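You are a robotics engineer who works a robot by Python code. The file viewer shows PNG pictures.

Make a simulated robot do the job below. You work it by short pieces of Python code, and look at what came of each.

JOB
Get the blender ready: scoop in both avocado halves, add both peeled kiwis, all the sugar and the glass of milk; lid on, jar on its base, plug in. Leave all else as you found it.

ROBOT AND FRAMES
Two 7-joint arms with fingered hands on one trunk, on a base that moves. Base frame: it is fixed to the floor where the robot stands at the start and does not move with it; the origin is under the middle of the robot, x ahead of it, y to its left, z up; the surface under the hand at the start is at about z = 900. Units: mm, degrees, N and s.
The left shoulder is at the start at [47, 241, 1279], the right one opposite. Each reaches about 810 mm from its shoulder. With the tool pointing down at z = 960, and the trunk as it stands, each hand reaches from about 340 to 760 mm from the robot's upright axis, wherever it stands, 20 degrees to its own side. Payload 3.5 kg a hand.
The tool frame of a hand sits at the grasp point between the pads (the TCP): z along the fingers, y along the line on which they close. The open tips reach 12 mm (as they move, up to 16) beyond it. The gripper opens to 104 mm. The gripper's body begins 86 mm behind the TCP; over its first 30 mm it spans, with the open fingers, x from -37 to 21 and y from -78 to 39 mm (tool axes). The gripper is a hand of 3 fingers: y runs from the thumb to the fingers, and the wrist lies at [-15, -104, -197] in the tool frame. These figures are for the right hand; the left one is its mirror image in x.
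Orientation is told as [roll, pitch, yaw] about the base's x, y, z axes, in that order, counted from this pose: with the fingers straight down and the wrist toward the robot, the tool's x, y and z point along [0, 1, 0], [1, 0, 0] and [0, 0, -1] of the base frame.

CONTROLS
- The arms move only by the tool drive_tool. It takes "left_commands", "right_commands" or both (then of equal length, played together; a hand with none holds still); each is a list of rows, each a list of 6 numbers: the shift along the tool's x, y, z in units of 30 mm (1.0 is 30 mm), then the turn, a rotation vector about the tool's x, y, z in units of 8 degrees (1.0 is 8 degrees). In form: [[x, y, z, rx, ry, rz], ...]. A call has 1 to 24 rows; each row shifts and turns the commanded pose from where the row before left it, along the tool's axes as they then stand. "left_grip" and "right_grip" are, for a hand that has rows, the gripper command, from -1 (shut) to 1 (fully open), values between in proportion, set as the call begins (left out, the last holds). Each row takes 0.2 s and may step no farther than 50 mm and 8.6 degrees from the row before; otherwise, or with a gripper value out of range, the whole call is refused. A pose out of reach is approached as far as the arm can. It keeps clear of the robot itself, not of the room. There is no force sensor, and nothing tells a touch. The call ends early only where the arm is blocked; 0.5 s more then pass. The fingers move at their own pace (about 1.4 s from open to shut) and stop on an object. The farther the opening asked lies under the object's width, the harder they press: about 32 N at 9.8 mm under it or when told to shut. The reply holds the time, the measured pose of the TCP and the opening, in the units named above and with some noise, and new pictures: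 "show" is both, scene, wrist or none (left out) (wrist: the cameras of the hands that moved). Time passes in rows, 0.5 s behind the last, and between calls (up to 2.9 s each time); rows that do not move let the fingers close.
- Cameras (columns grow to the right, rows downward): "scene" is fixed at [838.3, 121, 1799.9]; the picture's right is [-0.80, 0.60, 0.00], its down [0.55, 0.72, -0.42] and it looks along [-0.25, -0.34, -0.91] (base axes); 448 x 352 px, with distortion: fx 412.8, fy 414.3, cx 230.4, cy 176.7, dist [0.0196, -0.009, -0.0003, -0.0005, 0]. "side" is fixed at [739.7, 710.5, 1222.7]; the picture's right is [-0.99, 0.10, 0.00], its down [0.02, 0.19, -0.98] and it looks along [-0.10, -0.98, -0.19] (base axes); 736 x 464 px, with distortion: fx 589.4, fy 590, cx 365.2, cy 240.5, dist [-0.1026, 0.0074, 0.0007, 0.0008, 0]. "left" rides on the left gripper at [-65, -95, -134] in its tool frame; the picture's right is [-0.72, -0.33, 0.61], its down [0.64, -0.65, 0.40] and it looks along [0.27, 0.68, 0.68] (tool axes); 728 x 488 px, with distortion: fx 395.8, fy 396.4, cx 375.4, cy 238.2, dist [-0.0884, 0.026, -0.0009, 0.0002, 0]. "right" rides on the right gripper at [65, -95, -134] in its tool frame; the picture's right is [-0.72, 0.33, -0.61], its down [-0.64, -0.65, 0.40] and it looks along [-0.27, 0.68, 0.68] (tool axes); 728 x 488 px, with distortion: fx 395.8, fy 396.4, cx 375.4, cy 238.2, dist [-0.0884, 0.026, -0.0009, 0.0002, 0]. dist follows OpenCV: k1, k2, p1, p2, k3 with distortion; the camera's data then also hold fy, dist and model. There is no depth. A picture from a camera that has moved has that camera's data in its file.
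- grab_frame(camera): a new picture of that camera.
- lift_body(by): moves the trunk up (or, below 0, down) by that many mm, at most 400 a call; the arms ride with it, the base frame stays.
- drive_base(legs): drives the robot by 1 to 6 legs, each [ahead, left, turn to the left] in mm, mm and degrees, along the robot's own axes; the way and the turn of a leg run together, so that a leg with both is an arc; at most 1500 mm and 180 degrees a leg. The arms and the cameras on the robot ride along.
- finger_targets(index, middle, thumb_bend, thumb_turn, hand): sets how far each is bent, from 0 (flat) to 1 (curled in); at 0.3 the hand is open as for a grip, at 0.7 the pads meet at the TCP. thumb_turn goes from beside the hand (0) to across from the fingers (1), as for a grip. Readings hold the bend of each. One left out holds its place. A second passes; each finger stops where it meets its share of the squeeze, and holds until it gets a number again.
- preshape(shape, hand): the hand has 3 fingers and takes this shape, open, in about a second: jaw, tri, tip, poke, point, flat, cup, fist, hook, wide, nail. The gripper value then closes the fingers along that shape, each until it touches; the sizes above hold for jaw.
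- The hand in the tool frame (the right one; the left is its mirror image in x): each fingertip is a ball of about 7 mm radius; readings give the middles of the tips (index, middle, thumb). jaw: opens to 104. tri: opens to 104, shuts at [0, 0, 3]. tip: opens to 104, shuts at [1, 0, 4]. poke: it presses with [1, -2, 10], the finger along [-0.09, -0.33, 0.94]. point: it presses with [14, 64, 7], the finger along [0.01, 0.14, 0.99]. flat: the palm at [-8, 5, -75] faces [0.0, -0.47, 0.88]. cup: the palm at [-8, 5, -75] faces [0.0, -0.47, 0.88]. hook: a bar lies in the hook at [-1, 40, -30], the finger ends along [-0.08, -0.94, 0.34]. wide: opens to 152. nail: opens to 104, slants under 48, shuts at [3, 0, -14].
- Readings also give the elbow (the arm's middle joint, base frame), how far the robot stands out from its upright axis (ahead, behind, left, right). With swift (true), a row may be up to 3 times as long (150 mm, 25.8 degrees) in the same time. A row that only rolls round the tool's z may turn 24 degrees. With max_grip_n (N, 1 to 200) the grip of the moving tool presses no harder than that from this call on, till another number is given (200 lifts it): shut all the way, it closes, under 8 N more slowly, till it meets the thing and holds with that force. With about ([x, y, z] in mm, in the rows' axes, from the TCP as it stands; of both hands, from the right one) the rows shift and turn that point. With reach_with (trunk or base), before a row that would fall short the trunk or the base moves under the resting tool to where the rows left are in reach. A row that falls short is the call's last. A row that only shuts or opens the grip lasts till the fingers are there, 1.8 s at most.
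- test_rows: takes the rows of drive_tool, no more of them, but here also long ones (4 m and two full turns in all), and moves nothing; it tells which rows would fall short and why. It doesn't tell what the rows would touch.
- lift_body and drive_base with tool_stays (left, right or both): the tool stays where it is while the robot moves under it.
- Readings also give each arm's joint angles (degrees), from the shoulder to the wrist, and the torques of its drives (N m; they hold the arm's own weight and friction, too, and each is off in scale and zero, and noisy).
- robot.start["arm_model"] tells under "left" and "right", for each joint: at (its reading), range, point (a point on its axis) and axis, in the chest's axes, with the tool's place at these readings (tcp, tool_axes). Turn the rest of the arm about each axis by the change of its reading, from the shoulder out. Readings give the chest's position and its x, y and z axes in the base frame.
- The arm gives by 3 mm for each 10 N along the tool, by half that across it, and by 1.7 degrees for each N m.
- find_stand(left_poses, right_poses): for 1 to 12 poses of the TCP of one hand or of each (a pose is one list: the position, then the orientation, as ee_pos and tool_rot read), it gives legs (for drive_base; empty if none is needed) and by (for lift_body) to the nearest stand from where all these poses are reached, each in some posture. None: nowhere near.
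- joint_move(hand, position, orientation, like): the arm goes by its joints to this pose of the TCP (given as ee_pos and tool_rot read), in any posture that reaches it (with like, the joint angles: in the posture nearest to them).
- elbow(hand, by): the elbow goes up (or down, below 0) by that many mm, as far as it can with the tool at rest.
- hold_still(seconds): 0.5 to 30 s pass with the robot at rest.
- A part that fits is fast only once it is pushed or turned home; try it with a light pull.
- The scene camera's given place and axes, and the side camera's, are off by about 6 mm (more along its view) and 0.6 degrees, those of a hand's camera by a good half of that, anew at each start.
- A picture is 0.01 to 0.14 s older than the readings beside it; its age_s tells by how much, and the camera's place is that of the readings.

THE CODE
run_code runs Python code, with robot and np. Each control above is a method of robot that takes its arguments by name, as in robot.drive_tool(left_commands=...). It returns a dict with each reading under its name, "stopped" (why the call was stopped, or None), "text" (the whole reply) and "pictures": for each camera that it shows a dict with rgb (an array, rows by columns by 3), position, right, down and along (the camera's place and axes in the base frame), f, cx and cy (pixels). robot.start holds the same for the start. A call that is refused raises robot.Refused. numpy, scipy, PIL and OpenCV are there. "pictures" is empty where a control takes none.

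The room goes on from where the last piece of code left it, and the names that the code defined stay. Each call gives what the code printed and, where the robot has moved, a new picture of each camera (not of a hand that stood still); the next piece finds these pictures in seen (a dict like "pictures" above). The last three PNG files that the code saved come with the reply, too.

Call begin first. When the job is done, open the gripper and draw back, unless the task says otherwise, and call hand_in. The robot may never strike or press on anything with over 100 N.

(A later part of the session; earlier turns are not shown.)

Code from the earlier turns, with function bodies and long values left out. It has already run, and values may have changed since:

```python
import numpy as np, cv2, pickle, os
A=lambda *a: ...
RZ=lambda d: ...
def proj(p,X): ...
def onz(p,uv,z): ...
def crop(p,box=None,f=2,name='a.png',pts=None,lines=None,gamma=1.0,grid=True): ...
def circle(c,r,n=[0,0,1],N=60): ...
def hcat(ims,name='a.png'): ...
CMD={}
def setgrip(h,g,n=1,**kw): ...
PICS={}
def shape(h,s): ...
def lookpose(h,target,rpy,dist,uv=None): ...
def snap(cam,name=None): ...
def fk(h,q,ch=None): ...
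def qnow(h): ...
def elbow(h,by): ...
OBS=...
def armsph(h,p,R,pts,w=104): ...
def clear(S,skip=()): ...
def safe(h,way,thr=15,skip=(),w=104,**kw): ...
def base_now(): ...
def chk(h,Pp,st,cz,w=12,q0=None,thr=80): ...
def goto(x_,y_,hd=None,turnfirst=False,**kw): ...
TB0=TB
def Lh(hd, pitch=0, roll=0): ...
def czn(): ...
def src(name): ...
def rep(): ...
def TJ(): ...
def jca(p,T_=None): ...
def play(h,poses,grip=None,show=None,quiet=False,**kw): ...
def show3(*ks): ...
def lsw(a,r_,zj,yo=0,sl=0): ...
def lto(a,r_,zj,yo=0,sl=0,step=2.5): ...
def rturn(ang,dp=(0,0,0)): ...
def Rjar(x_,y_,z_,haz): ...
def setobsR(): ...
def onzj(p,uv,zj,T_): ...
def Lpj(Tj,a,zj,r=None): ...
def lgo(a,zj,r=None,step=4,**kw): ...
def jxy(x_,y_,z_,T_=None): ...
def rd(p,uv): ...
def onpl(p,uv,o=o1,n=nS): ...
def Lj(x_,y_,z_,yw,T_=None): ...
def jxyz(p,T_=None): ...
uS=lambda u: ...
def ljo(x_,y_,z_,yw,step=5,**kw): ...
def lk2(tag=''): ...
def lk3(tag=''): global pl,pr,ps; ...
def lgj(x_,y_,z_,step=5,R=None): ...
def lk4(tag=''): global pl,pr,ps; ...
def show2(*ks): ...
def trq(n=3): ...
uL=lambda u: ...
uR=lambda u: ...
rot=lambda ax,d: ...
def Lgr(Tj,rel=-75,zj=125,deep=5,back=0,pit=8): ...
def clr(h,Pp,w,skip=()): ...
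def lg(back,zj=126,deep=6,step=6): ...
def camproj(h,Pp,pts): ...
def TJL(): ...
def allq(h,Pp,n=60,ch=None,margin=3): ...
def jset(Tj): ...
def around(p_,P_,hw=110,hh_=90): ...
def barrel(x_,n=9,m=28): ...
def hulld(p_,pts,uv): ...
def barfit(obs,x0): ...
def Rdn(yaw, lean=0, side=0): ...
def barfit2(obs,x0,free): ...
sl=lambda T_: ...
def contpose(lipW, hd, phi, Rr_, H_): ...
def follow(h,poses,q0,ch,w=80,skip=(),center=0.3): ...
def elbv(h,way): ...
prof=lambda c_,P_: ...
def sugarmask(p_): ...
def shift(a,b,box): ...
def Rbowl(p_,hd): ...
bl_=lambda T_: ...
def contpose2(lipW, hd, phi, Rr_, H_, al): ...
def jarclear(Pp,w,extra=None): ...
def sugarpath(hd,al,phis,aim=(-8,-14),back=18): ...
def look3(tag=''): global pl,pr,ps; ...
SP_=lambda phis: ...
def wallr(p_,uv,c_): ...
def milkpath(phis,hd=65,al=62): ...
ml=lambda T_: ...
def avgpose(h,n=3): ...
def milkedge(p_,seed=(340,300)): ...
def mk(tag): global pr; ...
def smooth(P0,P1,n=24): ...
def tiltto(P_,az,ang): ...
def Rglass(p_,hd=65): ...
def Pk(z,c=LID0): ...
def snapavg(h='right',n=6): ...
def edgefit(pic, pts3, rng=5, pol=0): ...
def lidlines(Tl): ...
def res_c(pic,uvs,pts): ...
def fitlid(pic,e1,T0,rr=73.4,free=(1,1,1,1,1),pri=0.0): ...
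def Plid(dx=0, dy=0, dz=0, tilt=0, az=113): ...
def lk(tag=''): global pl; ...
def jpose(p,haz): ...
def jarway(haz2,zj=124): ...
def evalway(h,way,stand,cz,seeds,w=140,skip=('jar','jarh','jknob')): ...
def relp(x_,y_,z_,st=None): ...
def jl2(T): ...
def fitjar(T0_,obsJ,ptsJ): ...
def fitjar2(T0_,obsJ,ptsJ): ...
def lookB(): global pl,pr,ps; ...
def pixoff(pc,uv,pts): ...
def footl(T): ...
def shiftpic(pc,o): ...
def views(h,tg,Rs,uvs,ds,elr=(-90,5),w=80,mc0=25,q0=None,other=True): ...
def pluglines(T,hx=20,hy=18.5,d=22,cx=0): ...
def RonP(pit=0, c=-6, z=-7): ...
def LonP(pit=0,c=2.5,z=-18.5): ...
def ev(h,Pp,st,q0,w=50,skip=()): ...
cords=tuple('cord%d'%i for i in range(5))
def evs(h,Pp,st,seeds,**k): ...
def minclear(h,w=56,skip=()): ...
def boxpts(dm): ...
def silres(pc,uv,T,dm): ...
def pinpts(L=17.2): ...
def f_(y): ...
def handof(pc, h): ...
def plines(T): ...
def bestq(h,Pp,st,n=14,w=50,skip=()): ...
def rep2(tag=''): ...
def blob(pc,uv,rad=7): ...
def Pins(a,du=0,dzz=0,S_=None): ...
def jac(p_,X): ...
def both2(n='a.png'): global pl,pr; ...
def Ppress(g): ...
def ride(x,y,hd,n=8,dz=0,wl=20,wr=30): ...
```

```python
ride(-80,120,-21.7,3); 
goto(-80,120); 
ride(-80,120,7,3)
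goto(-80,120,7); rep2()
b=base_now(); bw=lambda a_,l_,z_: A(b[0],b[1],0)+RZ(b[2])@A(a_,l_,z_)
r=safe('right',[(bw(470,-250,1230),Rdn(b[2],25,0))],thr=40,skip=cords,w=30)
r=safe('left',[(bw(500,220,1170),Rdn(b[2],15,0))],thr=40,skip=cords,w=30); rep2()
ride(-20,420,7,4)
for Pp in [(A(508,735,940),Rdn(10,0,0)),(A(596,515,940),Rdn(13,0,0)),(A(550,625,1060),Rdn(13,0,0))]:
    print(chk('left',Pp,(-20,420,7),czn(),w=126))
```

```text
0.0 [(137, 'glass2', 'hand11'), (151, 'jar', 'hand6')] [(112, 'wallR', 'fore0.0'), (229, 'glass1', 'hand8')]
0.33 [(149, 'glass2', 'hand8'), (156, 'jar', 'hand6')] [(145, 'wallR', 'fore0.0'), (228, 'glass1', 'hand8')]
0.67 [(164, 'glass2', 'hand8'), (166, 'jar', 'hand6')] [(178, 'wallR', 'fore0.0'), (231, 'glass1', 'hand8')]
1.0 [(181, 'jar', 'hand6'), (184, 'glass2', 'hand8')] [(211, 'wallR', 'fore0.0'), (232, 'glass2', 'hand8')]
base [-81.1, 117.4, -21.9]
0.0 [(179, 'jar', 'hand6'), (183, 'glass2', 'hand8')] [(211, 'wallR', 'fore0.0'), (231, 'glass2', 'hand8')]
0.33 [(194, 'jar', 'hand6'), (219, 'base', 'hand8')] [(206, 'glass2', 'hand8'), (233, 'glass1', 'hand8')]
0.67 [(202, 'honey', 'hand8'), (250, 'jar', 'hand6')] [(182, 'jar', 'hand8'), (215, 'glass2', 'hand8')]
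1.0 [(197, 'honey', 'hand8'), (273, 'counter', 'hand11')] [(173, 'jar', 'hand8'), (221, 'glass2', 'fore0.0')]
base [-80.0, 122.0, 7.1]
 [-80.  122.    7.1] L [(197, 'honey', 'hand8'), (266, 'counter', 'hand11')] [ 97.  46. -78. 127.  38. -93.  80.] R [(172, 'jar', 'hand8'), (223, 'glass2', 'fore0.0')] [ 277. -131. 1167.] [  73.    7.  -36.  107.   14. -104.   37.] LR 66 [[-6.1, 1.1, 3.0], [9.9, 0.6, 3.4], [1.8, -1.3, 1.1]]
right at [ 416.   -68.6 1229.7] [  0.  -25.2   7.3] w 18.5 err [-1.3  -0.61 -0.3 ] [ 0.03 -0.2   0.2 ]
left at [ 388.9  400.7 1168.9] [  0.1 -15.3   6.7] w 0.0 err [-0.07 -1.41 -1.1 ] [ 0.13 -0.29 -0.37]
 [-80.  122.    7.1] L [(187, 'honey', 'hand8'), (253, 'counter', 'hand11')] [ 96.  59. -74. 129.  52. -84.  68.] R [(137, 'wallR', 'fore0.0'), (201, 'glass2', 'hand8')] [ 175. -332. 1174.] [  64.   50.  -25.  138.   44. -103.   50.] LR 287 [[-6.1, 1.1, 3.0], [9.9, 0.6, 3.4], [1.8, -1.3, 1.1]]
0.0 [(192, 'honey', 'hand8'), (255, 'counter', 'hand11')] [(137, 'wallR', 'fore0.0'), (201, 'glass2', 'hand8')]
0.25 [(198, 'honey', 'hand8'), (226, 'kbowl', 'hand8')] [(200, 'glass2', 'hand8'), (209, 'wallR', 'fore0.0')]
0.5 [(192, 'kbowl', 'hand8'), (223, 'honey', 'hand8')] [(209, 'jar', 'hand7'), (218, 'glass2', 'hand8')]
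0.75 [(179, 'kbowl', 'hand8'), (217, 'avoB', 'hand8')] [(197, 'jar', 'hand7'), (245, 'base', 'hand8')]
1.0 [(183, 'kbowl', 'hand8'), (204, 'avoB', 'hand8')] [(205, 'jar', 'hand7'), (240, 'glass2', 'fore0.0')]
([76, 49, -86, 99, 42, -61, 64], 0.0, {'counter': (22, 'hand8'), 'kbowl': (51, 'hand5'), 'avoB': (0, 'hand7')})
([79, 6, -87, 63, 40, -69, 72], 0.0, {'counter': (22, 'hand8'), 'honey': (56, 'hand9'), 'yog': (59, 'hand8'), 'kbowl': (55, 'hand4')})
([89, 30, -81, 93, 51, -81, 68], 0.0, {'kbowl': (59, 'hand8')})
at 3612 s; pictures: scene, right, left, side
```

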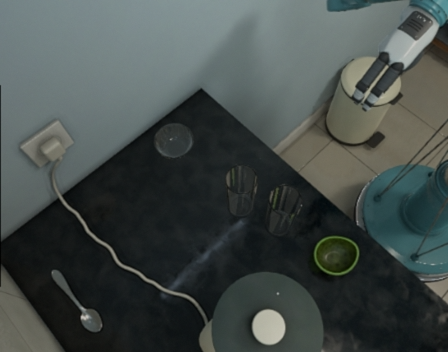

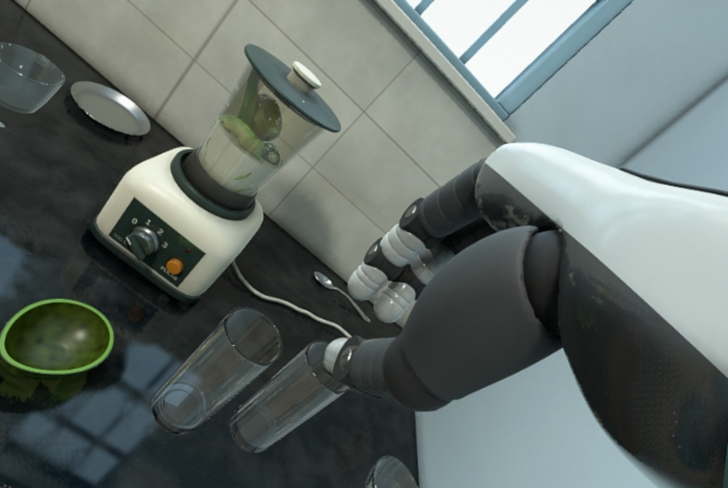

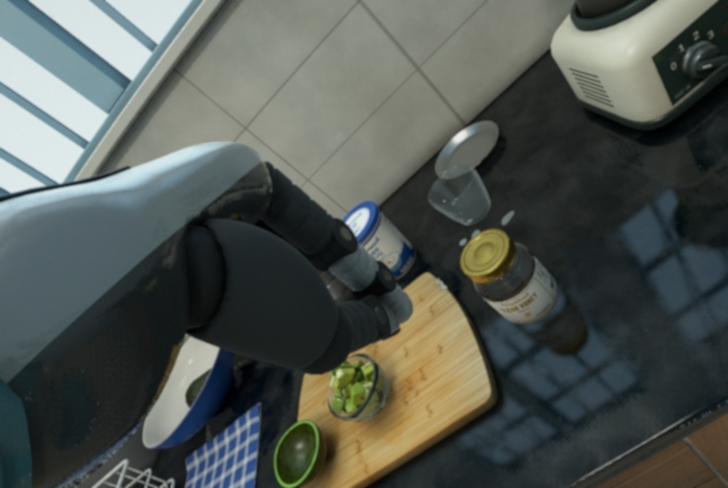

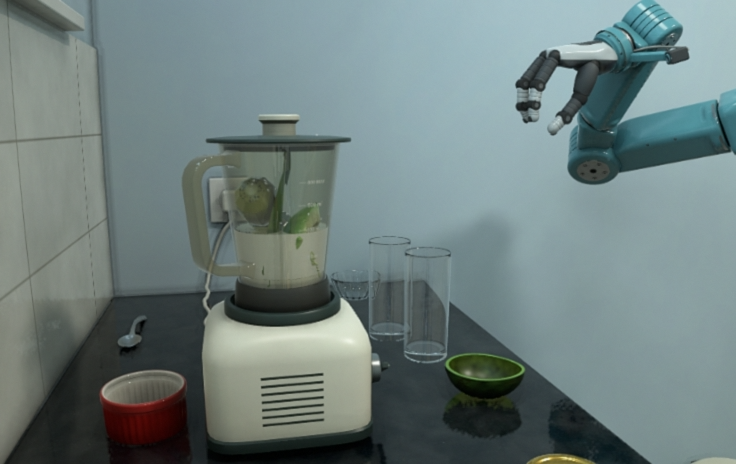

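```python
goto(-10,400); rep2()
r=shape('left','wide')
Pv=lookpose('left',A(508,735,945),Rdn(7,0,0),300,(540,270)); print(Pv[0])
r=safe('left',[Pv],thr=30,skip=cords,w=152); rep2()
pl=snap('left'); PB1=pl
uv=proj(pl,[A(508,735,950)])[0]
crop(pl,(uv[0]-110,uv[1]-110,uv[0]+110,uv[1]+110),4,'a.png',lines=[circle(A(508,735,953),45)])
src('curvefit'); src('fitcircle'); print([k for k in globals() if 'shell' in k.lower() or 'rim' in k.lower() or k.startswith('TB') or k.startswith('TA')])
```

```text
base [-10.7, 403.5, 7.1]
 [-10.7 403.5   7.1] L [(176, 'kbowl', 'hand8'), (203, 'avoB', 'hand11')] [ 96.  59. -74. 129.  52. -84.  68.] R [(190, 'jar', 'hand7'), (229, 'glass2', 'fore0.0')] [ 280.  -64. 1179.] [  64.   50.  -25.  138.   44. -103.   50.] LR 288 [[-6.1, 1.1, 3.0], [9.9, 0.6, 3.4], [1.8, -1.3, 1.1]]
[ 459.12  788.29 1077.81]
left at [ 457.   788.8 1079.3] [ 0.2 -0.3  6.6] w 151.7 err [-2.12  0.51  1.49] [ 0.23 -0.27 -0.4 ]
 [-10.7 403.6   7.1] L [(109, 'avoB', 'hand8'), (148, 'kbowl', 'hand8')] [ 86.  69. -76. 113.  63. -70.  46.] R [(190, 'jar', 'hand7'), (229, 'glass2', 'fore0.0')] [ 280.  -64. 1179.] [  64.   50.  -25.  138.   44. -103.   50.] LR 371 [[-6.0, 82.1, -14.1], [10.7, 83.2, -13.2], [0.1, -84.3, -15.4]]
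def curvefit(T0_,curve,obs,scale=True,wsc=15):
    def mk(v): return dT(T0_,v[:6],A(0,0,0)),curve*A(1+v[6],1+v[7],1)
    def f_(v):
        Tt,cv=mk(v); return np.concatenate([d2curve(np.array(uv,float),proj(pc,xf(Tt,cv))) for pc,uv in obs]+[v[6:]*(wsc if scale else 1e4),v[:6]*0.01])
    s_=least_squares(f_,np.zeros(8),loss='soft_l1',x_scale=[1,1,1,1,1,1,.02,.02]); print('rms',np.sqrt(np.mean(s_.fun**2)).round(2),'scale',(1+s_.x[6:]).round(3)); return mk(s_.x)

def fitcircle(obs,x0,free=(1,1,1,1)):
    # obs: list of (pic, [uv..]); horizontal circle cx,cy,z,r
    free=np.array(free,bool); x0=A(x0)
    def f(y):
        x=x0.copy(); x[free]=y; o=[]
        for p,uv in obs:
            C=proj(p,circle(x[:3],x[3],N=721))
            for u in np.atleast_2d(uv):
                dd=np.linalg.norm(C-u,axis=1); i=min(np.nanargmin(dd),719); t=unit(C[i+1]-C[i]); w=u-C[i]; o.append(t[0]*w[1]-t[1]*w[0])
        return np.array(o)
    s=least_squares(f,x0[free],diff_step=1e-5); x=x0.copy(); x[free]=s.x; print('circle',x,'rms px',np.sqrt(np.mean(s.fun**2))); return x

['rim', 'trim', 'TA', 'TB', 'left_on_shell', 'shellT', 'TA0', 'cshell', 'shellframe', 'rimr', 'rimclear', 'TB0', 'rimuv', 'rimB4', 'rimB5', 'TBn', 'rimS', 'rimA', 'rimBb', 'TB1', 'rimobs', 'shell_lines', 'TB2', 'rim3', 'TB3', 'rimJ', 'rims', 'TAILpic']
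at 3617 s; pictures: scene, right, left, side, a.png
```

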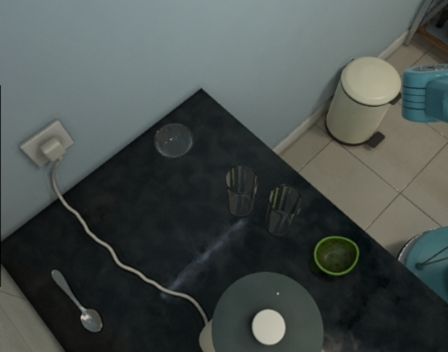

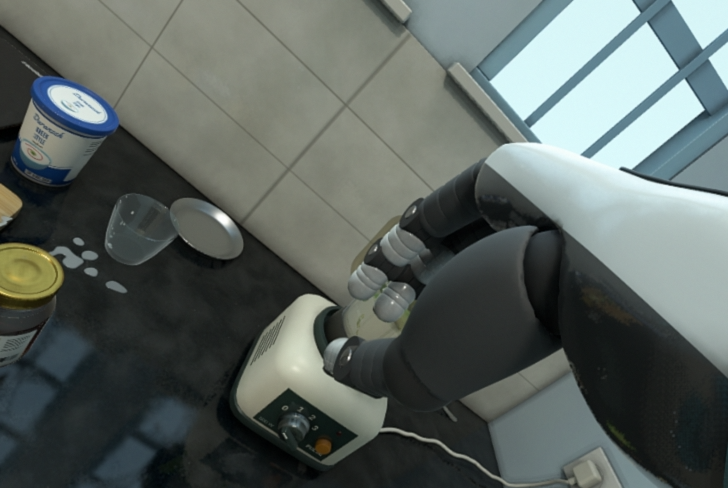

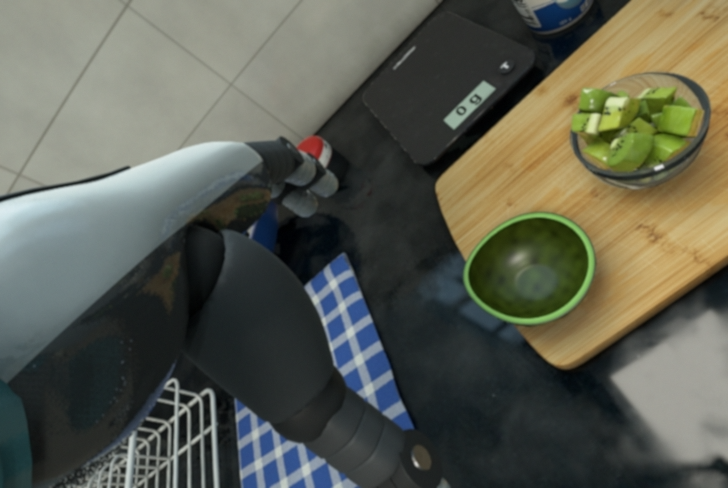

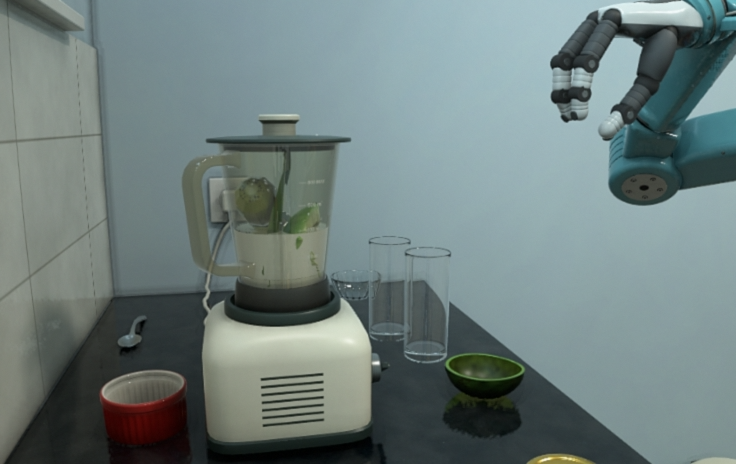

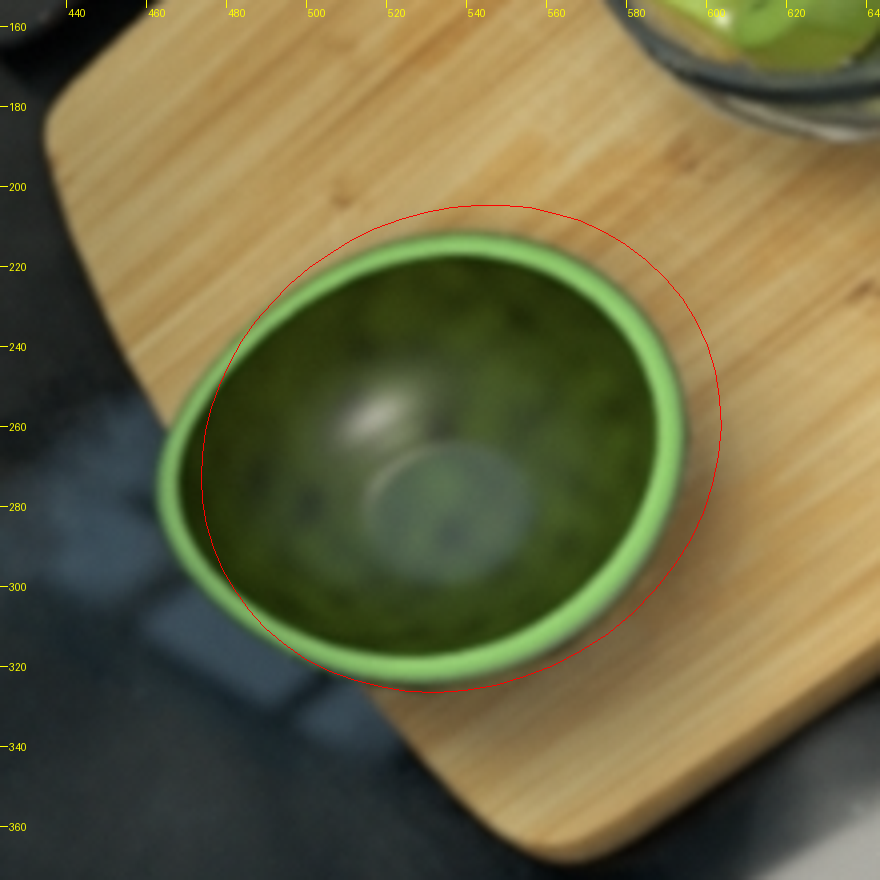

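```python
def rimpts(pc,box,z):
    rgb=pc['rgb'].astype(int); m=(rgb[...,1]>150)&(rgb[...,1]-rgb[...,0]>25)&(rgb[...,1]-rgb[...,2]>40)
    vv,uu=np.nonzero(m); k=(uu>box[0])&(uu<box[2])&(vv>box[1])&(vv<box[3])
    return np.array([onz(pc,(u_,v_),z) for u_,v_ in zip(uu[k],vv[k])]).reshape(-1,3)
def egg(Pq):
    c=(Pq.max(0)+Pq.min(0))/2
    for _ in range(5):
        d=Pq[:,:2]-c[:2]; th=np.arctan2(d[:,1],d[:,0]); rr=np.hypot(*d.T)
        M=np.c_[np.ones_like(th),np.cos(th),np.sin(th),np.cos(2*th),np.sin(2*th),np.cos(3*th),np.sin(3*th)]
        k=np.linalg.lstsq(M,rr,rcond=None)[0]; c=c+A(k[1],k[2],0)
    ax=np.degrees(np.arctan2(k[4],k[3]))/2; a3=np.radians(ax); s3=k[5]*np.cos(3*a3)+k[6]*np.sin(3*a3)
    print('c',c.round(1),'r',k[0].round(1),'amp2',np.hypot(k[3],k[4]).round(1),'axis',round(ax,1),'amp3 along axis',s3.round(2),'dir3',(np.degrees(np.arctan2(k[6],k[5]))/3).round(1),np.hypot(k[5],k[6]).round(2)); return c,ax
Pq=rimpts(pl,(455,205,602,330),953); cB,axB=egg(Pq)
for n in ('rimB4','rimB5','rimBb','rimS'):
    v_=globals()[n]; print(n,type(v_),np.shape(v_) if isinstance(v_,np.ndarray) else '')
print(list(PICS.keys())[:80])
```

```text
c [509.3 741.1 953. ] r 41.3 amp2 2.5 axis 61.6 amp3 along axis 0.89 dir3 -55.9 0.89
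rimB4 <class 'list'> 
rimB5 <class 'list'> 
rimBb <class 'list'> 
rimS <class 'numpy.ndarray'> (392, 3)
['L1', 'R1', 'L2', 'L3', 'R2', 'R3', 'R4', 'L4', 'R5', 'R6', 'Rc0', 'Rc1', 'Rc2', 'Rc3', 'Rc4', 'R7', 'Lc0', 'Lc1', 'Lc2', 'Lc4', 'L5', 'L0', 'R0', 'SC0', 'SD0', 'R8', 'L6', 'R9', 'L7', 'R10', 'R11', 'R12', 'SD1', 'SC1', 'R13', 'R14', 'R15', 'SD2', 'R16', 'R17', 'R18', 'R19', 'SD3', 'SC3', 'R20', 'SC4', 'SD4', 'R21', 'L8', 'R22', 'L9', 'L10', 'SC5', 'SD5', 'L11', 'R23', 'L12', 'R24', 'L13', 'R25', 'L14', 'R26', 'L15', 'R27', 'L16', 'R28', 'L17', 'R29', 'L18', 'R30', 'SC6', 'L19', 'R31', 'L20', 'L21', 'L22', 'L23', 'R32', 'L24', 'R33']
at 3617 s; pictures: none, as the robot has not moved
```

```python
ims=[]
for k in list(PICS.keys())[:40]:
    p_=PICS[k]
    try: uv=proj(p_,[TB0[0]])[0]
    except Exception: continue
    if np.isfinite(uv).all() and 60<uv[0]<668 and 60<uv[1]<430:
        dist=np.linalg.norm(A(p_['position'])-TB0[0])
        if dist<520 and len(ims)<5:
            hw=395*65/dist; a_=np.radians(-77)
            ims.append(crop(p_,(uv[0]-hw,uv[1]-hw,uv[0]+hw,uv[1]+hw),190/hw,None,lines=[A([TB0[0],TB0[0]+A(np.cos(a_),np.sin(a_),0)*50])],grid=False)); print(k,round(dist))
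hcat(ims).save('a.png')
print([ (j['range']) for j in robot.start['arm_model']['left']['joints']] if 'joints' in robot.start['arm_model']['left'] else robot.start['arm_model']['left'].keys())
b=base_now()
for nm,pos in (('pick',A(509,741,942)),('place',A(596,515,942))):
    q0_=None
    for azs in ((7,30,45,62,90,120,152),(7,-28,-50,-77,-110,-140,-167)):
        q0_=qnow('left')
        for az in azs:
            q_,e_,cl=chk('left',(pos,Rdn(az)),b,czn(),w=126,q0=q0_); q0_=A(q_,dtype=float) if False else np.array(q_,float)
            print(nm,az,q_,e_,{k:v[0] for k,v in cl.items() if k not in('counter','avoB')})
```

```text
R5 304
R6 451
Rc0 456
Rc1 486
Rc2 443
dict_keys(['at', 'range', 'point', 'axis', 'slides', 'tcp', 'tool_axes'])
pick 7 [74, 54, -84, 100, 45, -58, 58] 0.0 {'kbowl': 56}
pick 30 [73, 48, -82, 100, 37, -76, 82] 0.0 {'kbowl': 62}
pick 45 [73, 43, -81, 97, 36, -87, 94] 0.1 {'kbowl': 50}
pick 62 [73, 37, -79, 91, 37, -98, 106] 0.1 {'kbowl': 36}
pick 90 [73, 27, -75, 75, 39, -111, 124] 0.0 {'kbowl': 9}
pick 120 [81, 17, -85, 52, 58, -113, 145] 0.0 {'kbowl': 1}
pick 152 [84, 6, -92, 22, 76, -113, 159] 8.4 {'kbowl': 29}
pick 7 [74, 54, -84, 100, 45, -58, 58] 0.0 {'kbowl': 56}
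pick -28 [79, 56, -88, 89, 81, -41, -1] 0.0 {'kbowl': 26}
pick -50 [77, 52, -84, 77, 105, -50, -42] 0.0 {'kbowl': 4}
pick -77 [77, 42, -80, 57, 116, -71, -78] 0.0 {'kbowl': -5}
pick -110 [83, 13, -80, 4, 112, -101, -127] 4.5 {'kbowl': 21}
pick -140 [85, 9, -80, 4, 98, -111, -150] 28.5 {'kbowl': 49}
pick -167 [86, 4, -92, 4, 96, -113, -170] 31.9 {'kbowl': 57}
place 7 [78, 12, -86, 70, 40, -68, 67] 0.0 {'honey': 61, 'yog': 59, 'kbowl': 56}
place 30 [78, 3, -85, 62, 36, -81, 86] 0.0 {'honey': 43, 'yog': 64, 'kbowl': 52}
place 45 [78, -3, -84, 51, 35, -88, 95] 0.1 {'honey': 30, 'yog': 74, 'kbowl': 45}
place 62 [79, -15, -82, 29, 35, -90, 102] 0.0 {'honey': 15, 'kbowl': 29}
place 90 [83, -21, -90, 17, 50, -94, 122] 29.3 {'honey': 14, 'kbowl': 1}
place 120 [84, -21, -90, 13, 63, -99, 145] 60.4 {'honey': 40, 'yog': 78, 'kbowl': -6}
place 152 [87, -12, -85, 25, 75, -113, 170] 98.9 {'honey': 59, 'yog': 49, 'kbowl': 23}
place 7 [78, 12, -86, 70, 40, -68, 67] 0.0 {'honey': 61, 'yog': 59, 'kbowl': 56}
place -28 [80, 17, -86, 67, 64, -48, 20] 0.1 {'honey': 62, 'kbowl': 26}
place -50 [79, 15, -82, 55, 88, -49, -22] 0.0 {'honey': 48, 'kbowl': 5}
place -77 [81, -2, -73, 16, 106, -69, -76] 3.1 {'honey': 20, 'kbowl': -1}
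place -110 [82, -2, -75, 19, 108, -87, -100] 57.6 {'honey': 6, 'kbowl': 28}
place -140 [84, -4, -78, 19, 105, -101, -122] 91.0 {'honey': 28, 'yog': 71, 'kbowl': 54}
place -167 [87, -8, -82, 19, 97, -110, -144] 107.5 {'honey': 54, 'yog': 64, 'kbowl': 56}
at 3617 s; pictures: a.png
```

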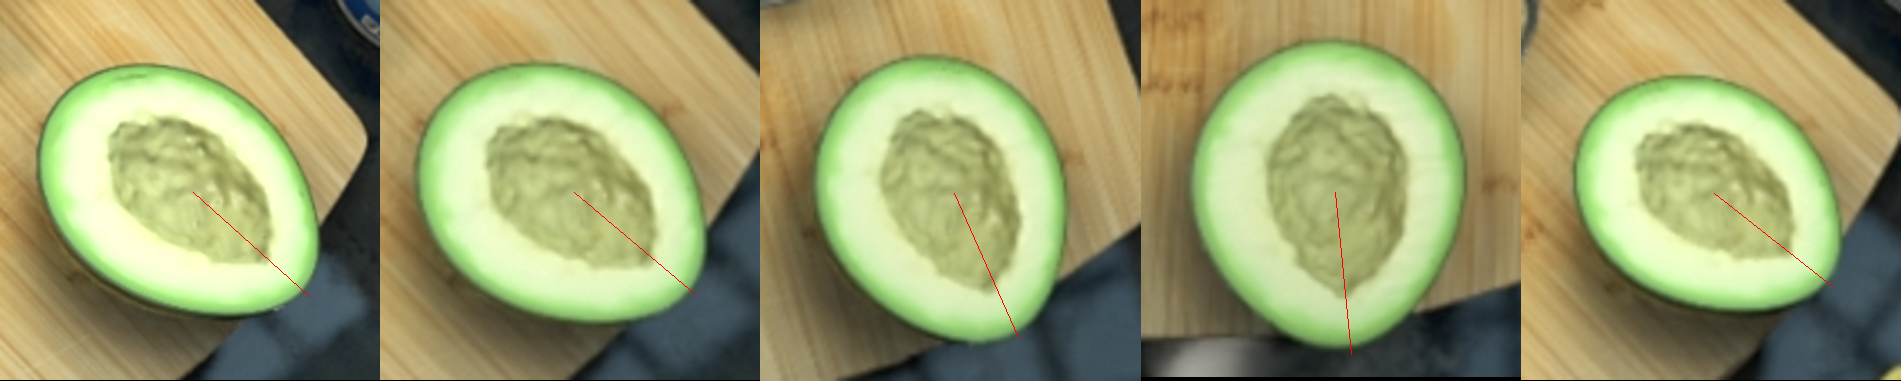

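```python
OBS['avoB']=(509,741,46,953)
r=setgrip('left',124/76-1,1); print(r['left_fingertips'])
cB=A(509.3,741.1,0)
r=safe('left',[(cB+A(0,0,1060),Rdn(35)),(cB+A(0,0,1020),Rdn(60)),(cB+A(0,0,975),Rdn(60))],thr=15,skip=cords+('avoB',),w=124); rep2()
pl=snap('left')
Pq=rimpts(pl,(300,200,600,470),953) 
crop(pl,(230,150,630,488),2.5,'a.png',lines=[circle(A(509.3,741.1,953),44)])
```

```text
left at [ 457.1  788.7 1079.5] [ 0.2 -0.3  6.7] w 123.2 err [-2.02  0.41  1.69] [ 0.23 -0.27 -0.3 ]
[[-6.0, 68.1, -2.7], [10.8, 68.8, -2.2], [0.2, -69.0, -4.3]]
left at [508.5 741.3 976.1] [ 0.  -0.1 60.1] w 123.7 err [-0.8  0.2  1.1] [ 0.09 -0.05  0.1 ]
 [-10.7 403.6   7.1] L [(5, 'avoB', 'hand8'), (51, 'kbowl', 'hand10')] [ 79.  39. -83.  94.  42. -98. 105.] R [(190, 'jar', 'hand7'), (231, 'glass2', 'fore0.0')] [ 277.  -63. 1178.] [  64.   50.  -25.  138.   44. -103.   50.] LR 367 [[-6.0, 68.1, -2.7], [10.8, 68.8, -2.2], [-0.6, -69.4, -4.7]]
at 3622 s; pictures: scene, left, side, a.png
```

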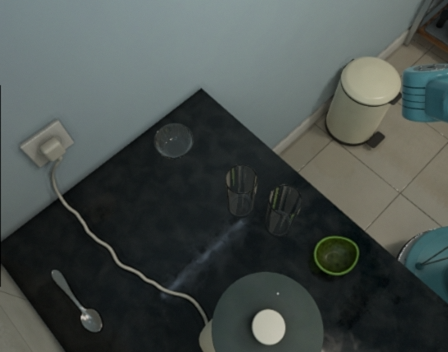

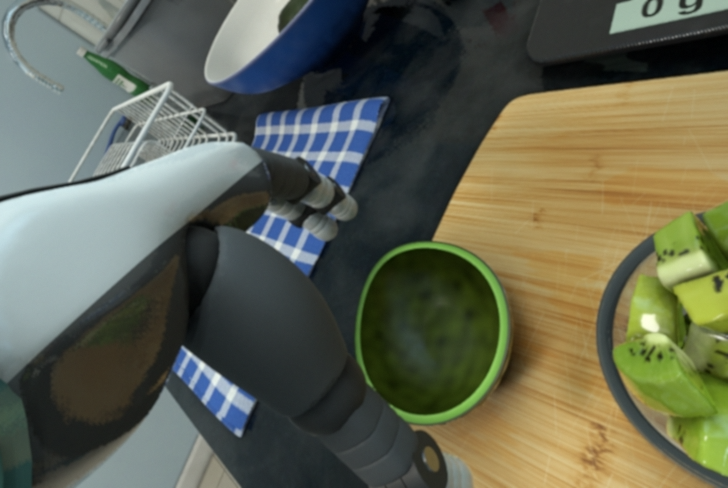

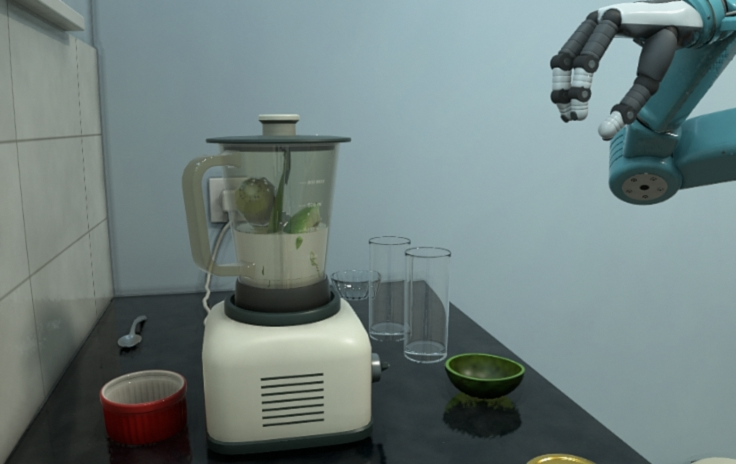

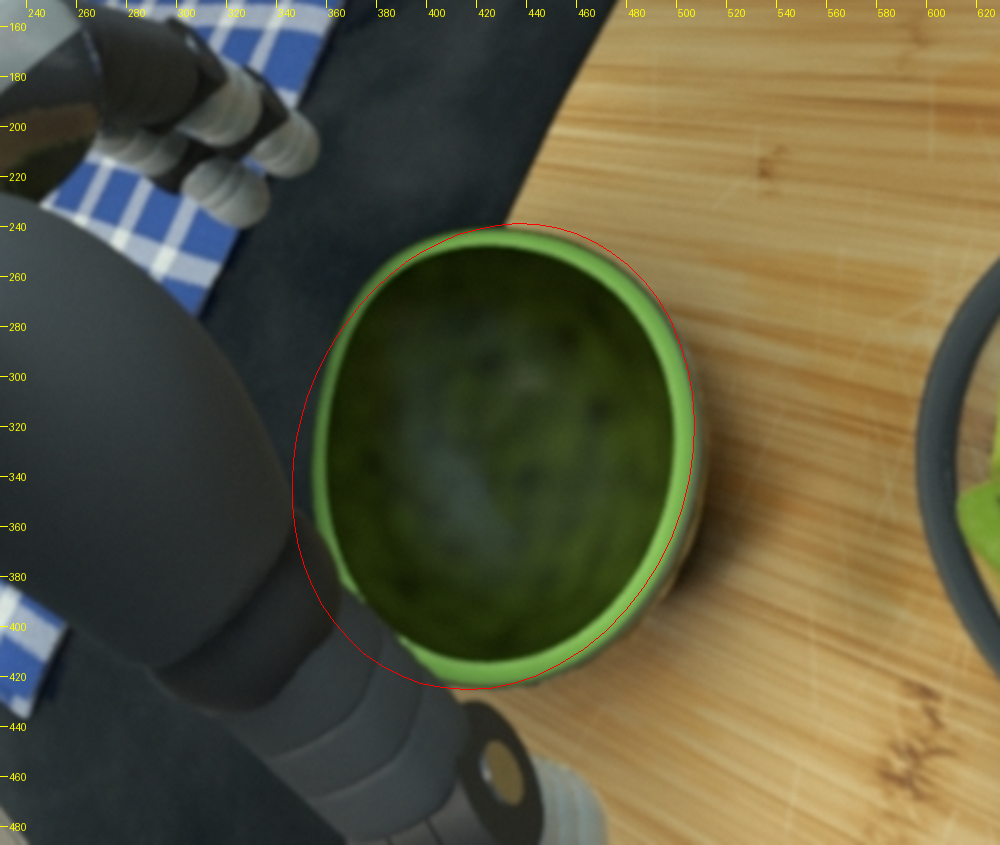

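```python
r=safe('left',[(cB+A(0,0,942),None)],thr=10,skip=cords+('avoB',),w=124,step=10)
r=setgrip('left',100/76-1,1,max_grip_n=6)
r=setgrip('left',-1,1,max_grip_n=6); print(r['left_fingertips'],r['left_gripper_width'])
r=setgrip('left',-1,3,max_grip_n=6); print(r['left_fingertips'],r['left_gripper_width'])
pl0=snap('left')
r=play('left',smooth(CMD['left'],(cB+A(0,0,957),CMD['left'][1]),4)); print(r['left_fingertips'])
pl=snap('left')
hcat([crop(p_,(230,130,600,488),2,None) for p_ in (pl0,pl)]).save('a.png')
```

```text
left at [507.3 742.7 944.5] [-0.2 -0.1 59.9] w 123.7 err [-2.   1.6  2.5] [-0.01 -0.22 -0.1 ]
left at [507.4 742.1 945. ] [-0.3 -0.1 59.9] w 96.5 err [-1.9  1.   3. ] [-0.06 -0.31 -0.1 ]
left at [506.3 742.5 943.8] [-0.3  0.  59.9] w 96.3 err [-3.   1.4  1.8] [-0.15 -0.26 -0.1 ]
[[-5.6, 54.3, 4.7], [10.7, 55.2, 4.3], [0.1, -55.0, 2.8]] 96.3
left at [506.2 742.6 943.5] [-0.3  0.  59.9] w 94.5 err [-3.1  1.5  1.5] [-0.15 -0.26 -0.1 ]
[[-5.8, 51.9, 4.4], [11.3, 52.8, 4.3], [-0.3, -53.7, 3.1]] 94.5
left at [508.9 742.5 958.7] [-0.3 -0.1 59.9] w 94.4 err [-0.4  1.4  1.7] [-0.06 -0.31 -0.1 ]
[[-5.8, 51.9, 4.4], [11.3, 52.8, 4.3], [0.4, -53.0, 2.5]]
at 3627 s; pictures: scene, left, side, a.png
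```

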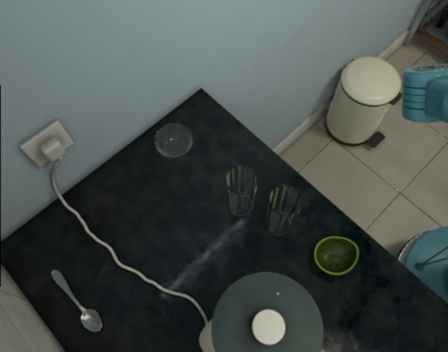

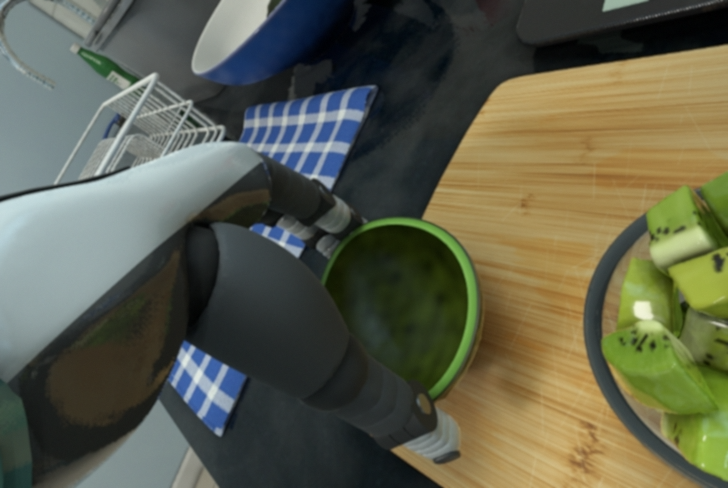

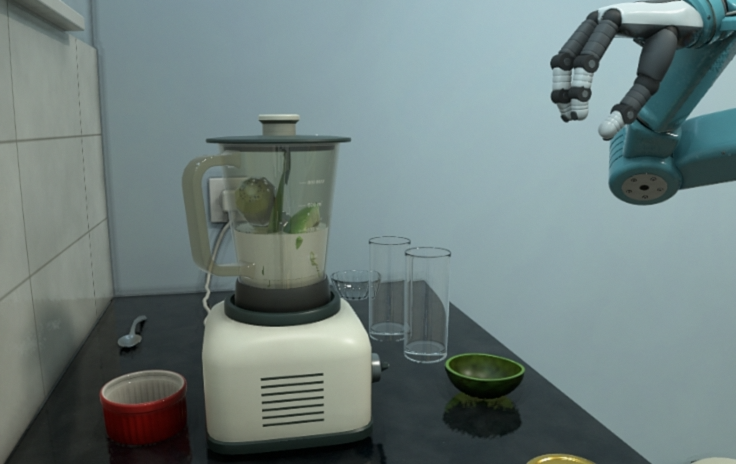

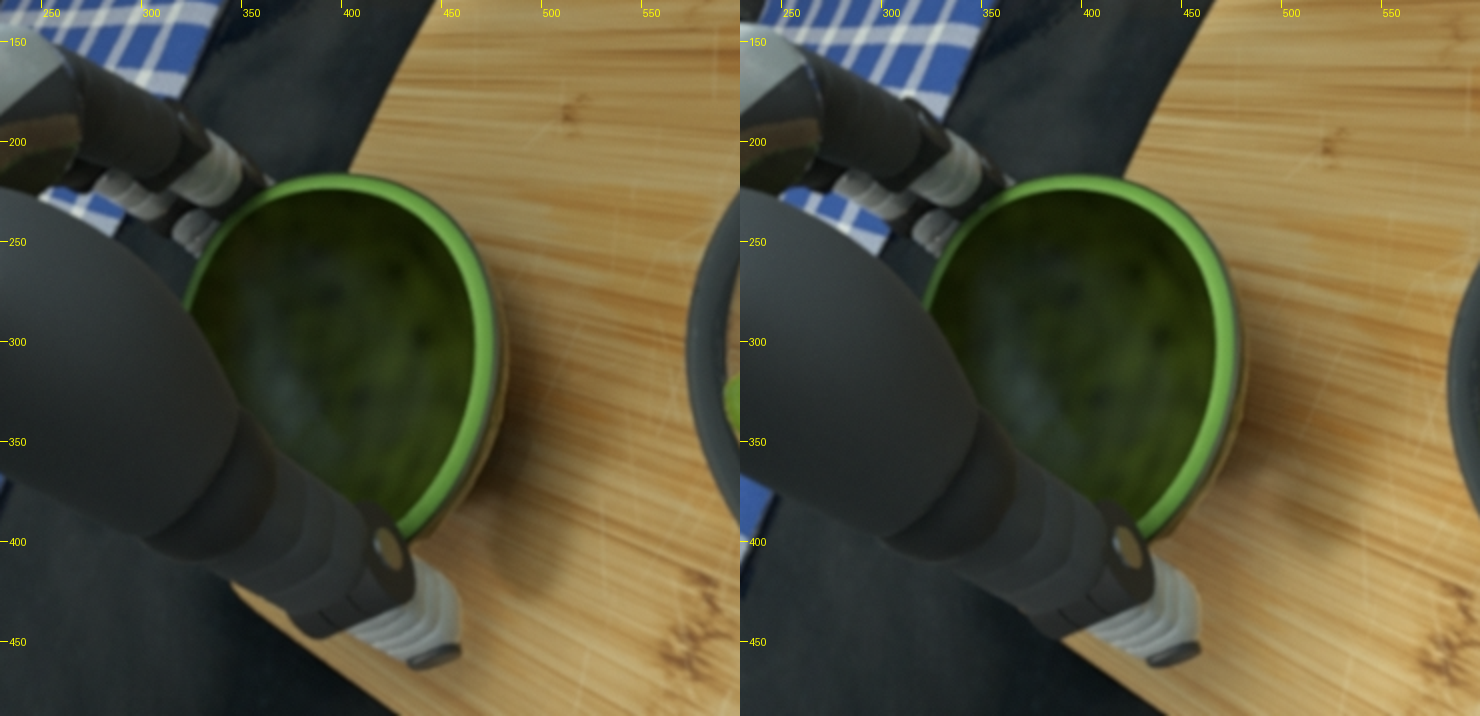

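```python
OBS.pop('avoB')
cD=A(596.5,515.2,0)
r=safe('left',[(cB+A(0,0,1060),Rdn(45)),(A(560,620,1070),Rdn(5)),(cD+A(0,0,1050),Rdn(-20)),(cD+A(0,0,960),Rdn(-20))],thr=20,skip=cords,w=100,step=15); rep2()
pl=snap('left')
crop(pl,(230,130,600,488),2.5,'a.png')
```

```text
left at [596.3 516.4 961.4] [  0.1   0.  -20.3] w 94.1 err [-0.2  1.2  1.4] [ 0.09 -0.03 -0.3 ]
 [-10.7 403.6   7.1] L [(41, 'kbowl', 'hand10'), (44, 'counter', 'hand8')] [ 80.  18. -84.  70.  57. -54.  32.] R [(189, 'jar', 'hand7'), (231, 'glass2', 'fore0.0')] [ 277.  -64. 1175.] [  63.   50.  -25.  138.   44. -102.   50.] LR 267 [[-5.9, 51.4, 3.6], [11.3, 52.8, 4.3], [0.4, -53.0, 2.5]]
at 3634 s; pictures: scene, left, side, a.png
```

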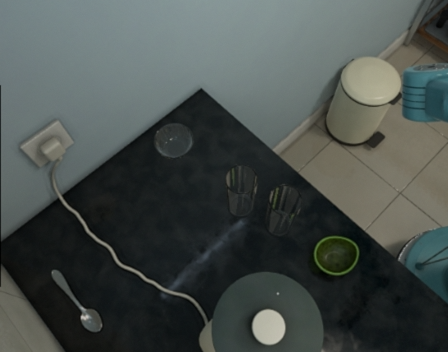

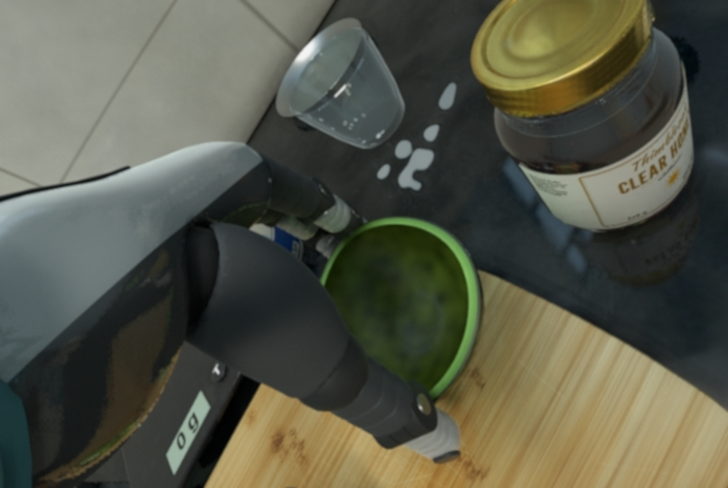

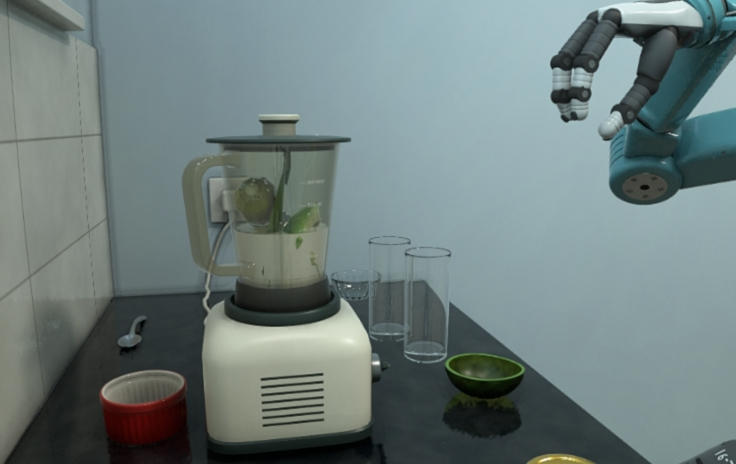

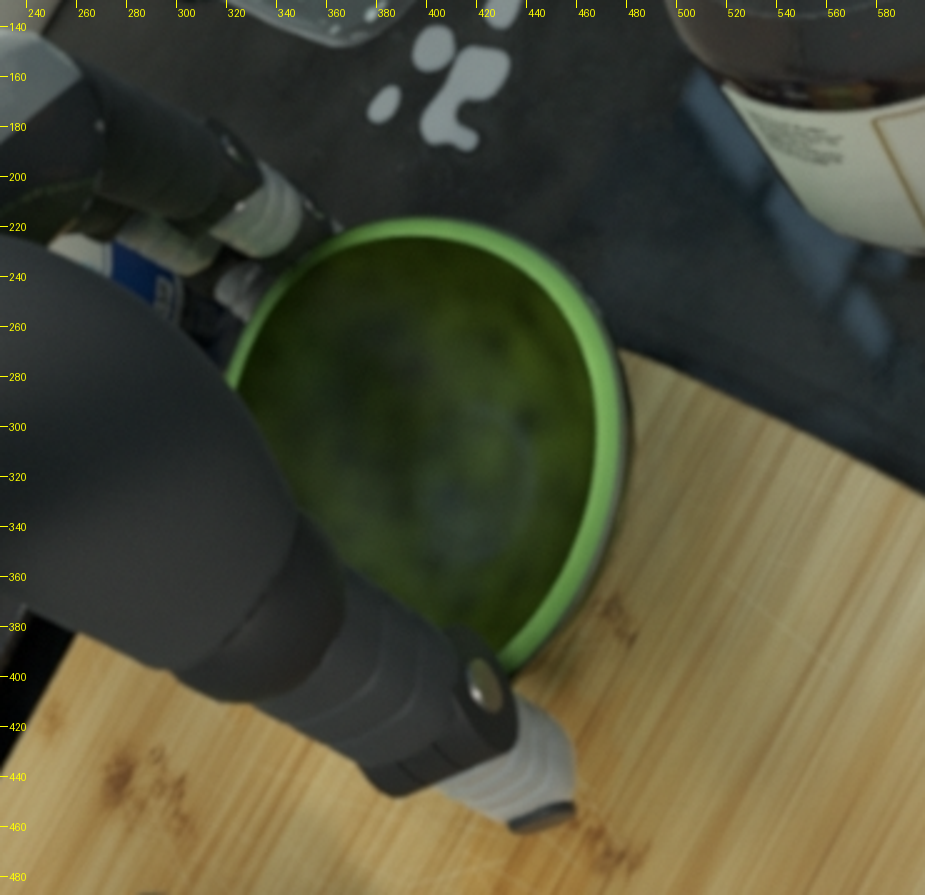

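```python
r=play('left',smooth(CMD['left'],(cD+A(0,0,941),CMD['left'][1]),6))
r=setgrip('left',-1,1,max_grip_n=3)
r=setgrip('left',106/76-1,2); r=setgrip('left',122/76-1,1)
r=safe('left',[(cD+A(0,0,985),None),(cD+A(-10,10,1020),Rdn(10))],thr=15,skip=cords,w=122,step=12); rep2()
pl=snap('left'); uv=proj(pl,[cD+A(0,0,953)])[0]
Pq=rimpts(pl,(uv[0]-100,uv[1]-100,uv[0]+100,uv[1]+100),953); cB2,axB2=egg(Pq)
crop(pl,(uv[0]-130,uv[1]-130,uv[0]+130,uv[1]+130),3,'a.png',lines=[circle(cD+A(0,0,953),44)])
```

```text
left at [595.9 515.9 942.9] [  0.1  -0.1 -20.2] w 94.1 err [-0.6  0.7  1.9] [ 0.06 -0.13 -0.2 ]
left at [595.9 515.8 942.9] [  0.1  -0.1 -20.2] w 94.7 err [-0.6  0.6  1.9] [ 0.06 -0.13 -0.2 ]
left at [595.7 514.8 941.9] [  0.1  -0.1 -20.2] w 102.9 err [-0.8 -0.4  0.9] [ 0.06 -0.13 -0.2 ]
left at [595.6 514.8 941.7] [  0.1  -0.1 -20.2] w 123.2 err [-0.9 -0.4  0.7] [ 0.06 -0.13 -0.2 ]
left at [ 585.4  526.6 1020.7] [-0.1 -0.4 10.1] w 122.7 err [-1.1  1.4  0.7] [-0.03 -0.41  0.1 ]
 [-10.7 403.6   7.1] L [(62, 'kbowl', 'hand8'), (84, 'honey', 'hand11')] [ 85.  16. -83.  79.  46. -78.  69.] R [(190, 'jar', 'hand7'), (230, 'glass2', 'fore0.0')] [ 281.  -67. 1173.] [  64.   50.  -25.  138.   44. -103.   50.] LR 200 [[-5.8, 67.6, -2.6], [10.0, 67.4, -1.3], [0.3, -68.5, -4.0]]
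c [590.3 513.2 953. ] r 41.2 amp2 2.5 axis -13.6 amp3 along axis 0.78 dir3 -6.0 0.85
at 3641 s; pictures: scene, left, side, a.png
```

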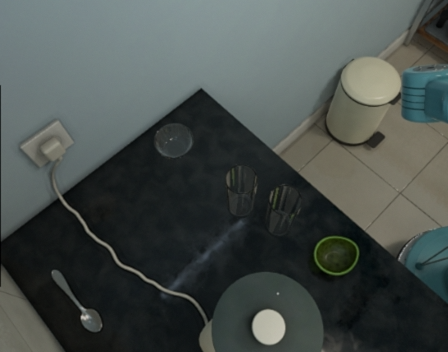

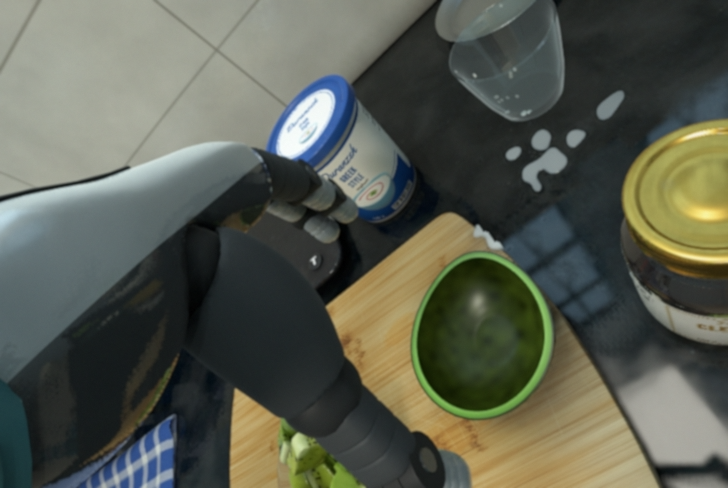

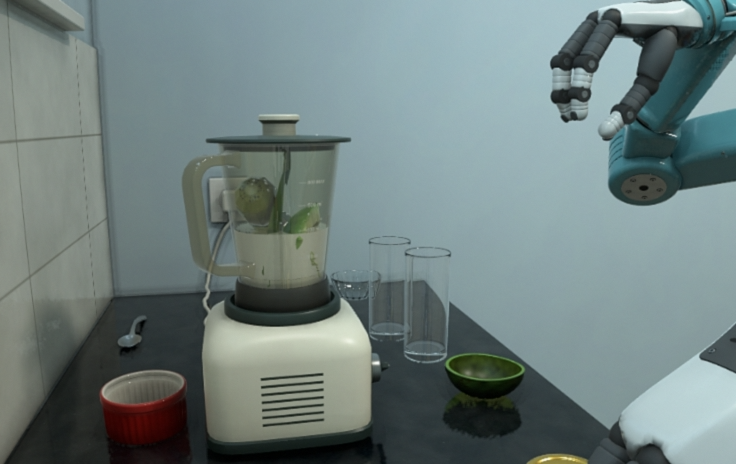

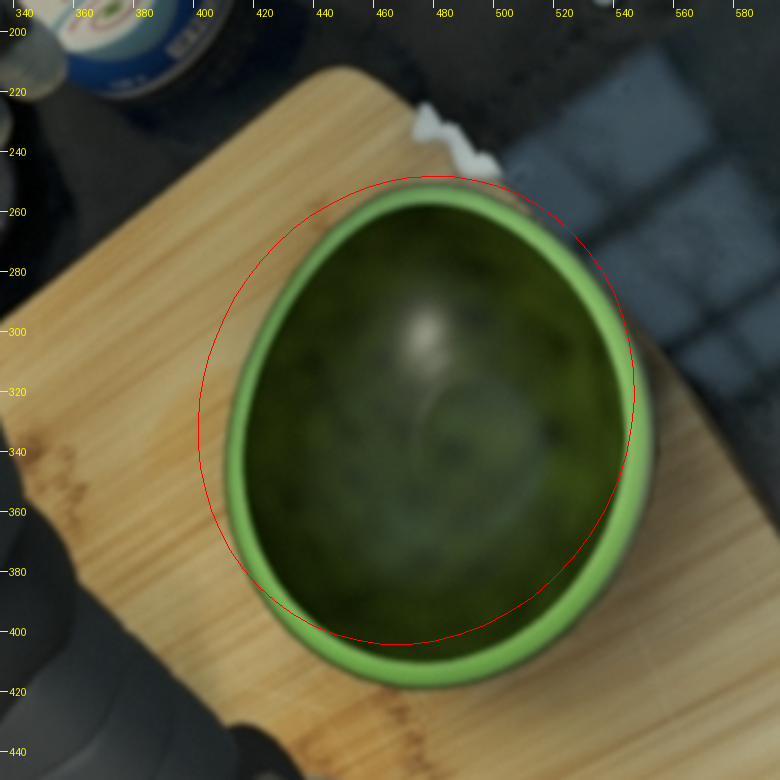

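```python
c2=A(592,513,0)
r=safe('left',[(c2+A(0,0,1010),Rdn(41)),(c2+A(0,0,942),Rdn(41))],thr=15,skip=cords,w=122,step=12); rep2()
r=setgrip('left',98/76-1,1,max_grip_n=6)
r=setgrip('left',-1,1,max_grip_n=6)
r=setgrip('left',-1,3,max_grip_n=6); print(r['left_fingertips'],r['left_gripper_width'])
pl0=snap('left')
r=play('left',smooth(CMD['left'],(c2+A(0,0,955),CMD['left'][1]),4)); print(r['left_fingertips'])
pl=snap('left')
hcat([crop(p_,(230,130,600,488),2,None) for p_ in (pl0,pl)]).save('a.png')
```

```text
left at [591.8 513.5 942.8] [ 0.1 -0.2 41.1] w 122.7 err [-0.2  0.5  0.8] [ 0.21 -0.09  0.1 ]
 [-10.7 403.6   7.1] L [(24, 'counter', 'hand8'), (37, 'honey', 'hand9')] [ 80.  -0. -87.  56.  38. -86.  95.] R [(190, 'jar', 'hand7'), (230, 'glass2', 'fore0.0')] [ 281.  -67. 1173.] [  64.   50.  -25.  138.   44. -103.   50.] LR 200 [[-5.8, 67.6, -2.6], [10.0, 67.4, -1.3], [0.3, -68.5, -4.0]]
left at [591.5 513.7 942.9] [-0.1 -0.3 41.2] w 96.1 err [-0.5  0.7  0.9] [ 0.12 -0.29  0.2 ]
left at [591.5 513.6 942.9] [ 0.  -0.3 41.1] w 87.4 err [-0.5  0.6  0.9] [ 0.2  -0.23  0.1 ]
left at [591.6 513.6 943.1] [-0.1 -0.3 41.1] w 85.9 err [-0.4  0.6  1.1] [ 0.12 -0.29  0.1 ]
[[-5.3, 50.8, 4.9], [11.0, 42.6, 4.5], [0.1, -47.9, 3.5]] 85.9
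left at [591.7 515.8 956.8] [-0.1 -0.2 41.2] w 82.8 err [-0.3  2.8  1.8] [ 0.06 -0.22  0.2 ]
[[-5.3, 49.7, 4.5], [11.0, 42.6, 4.5], [0.6, -46.1, 3.4]]
at 3647 s; pictures: scene, left, side, a.png
```

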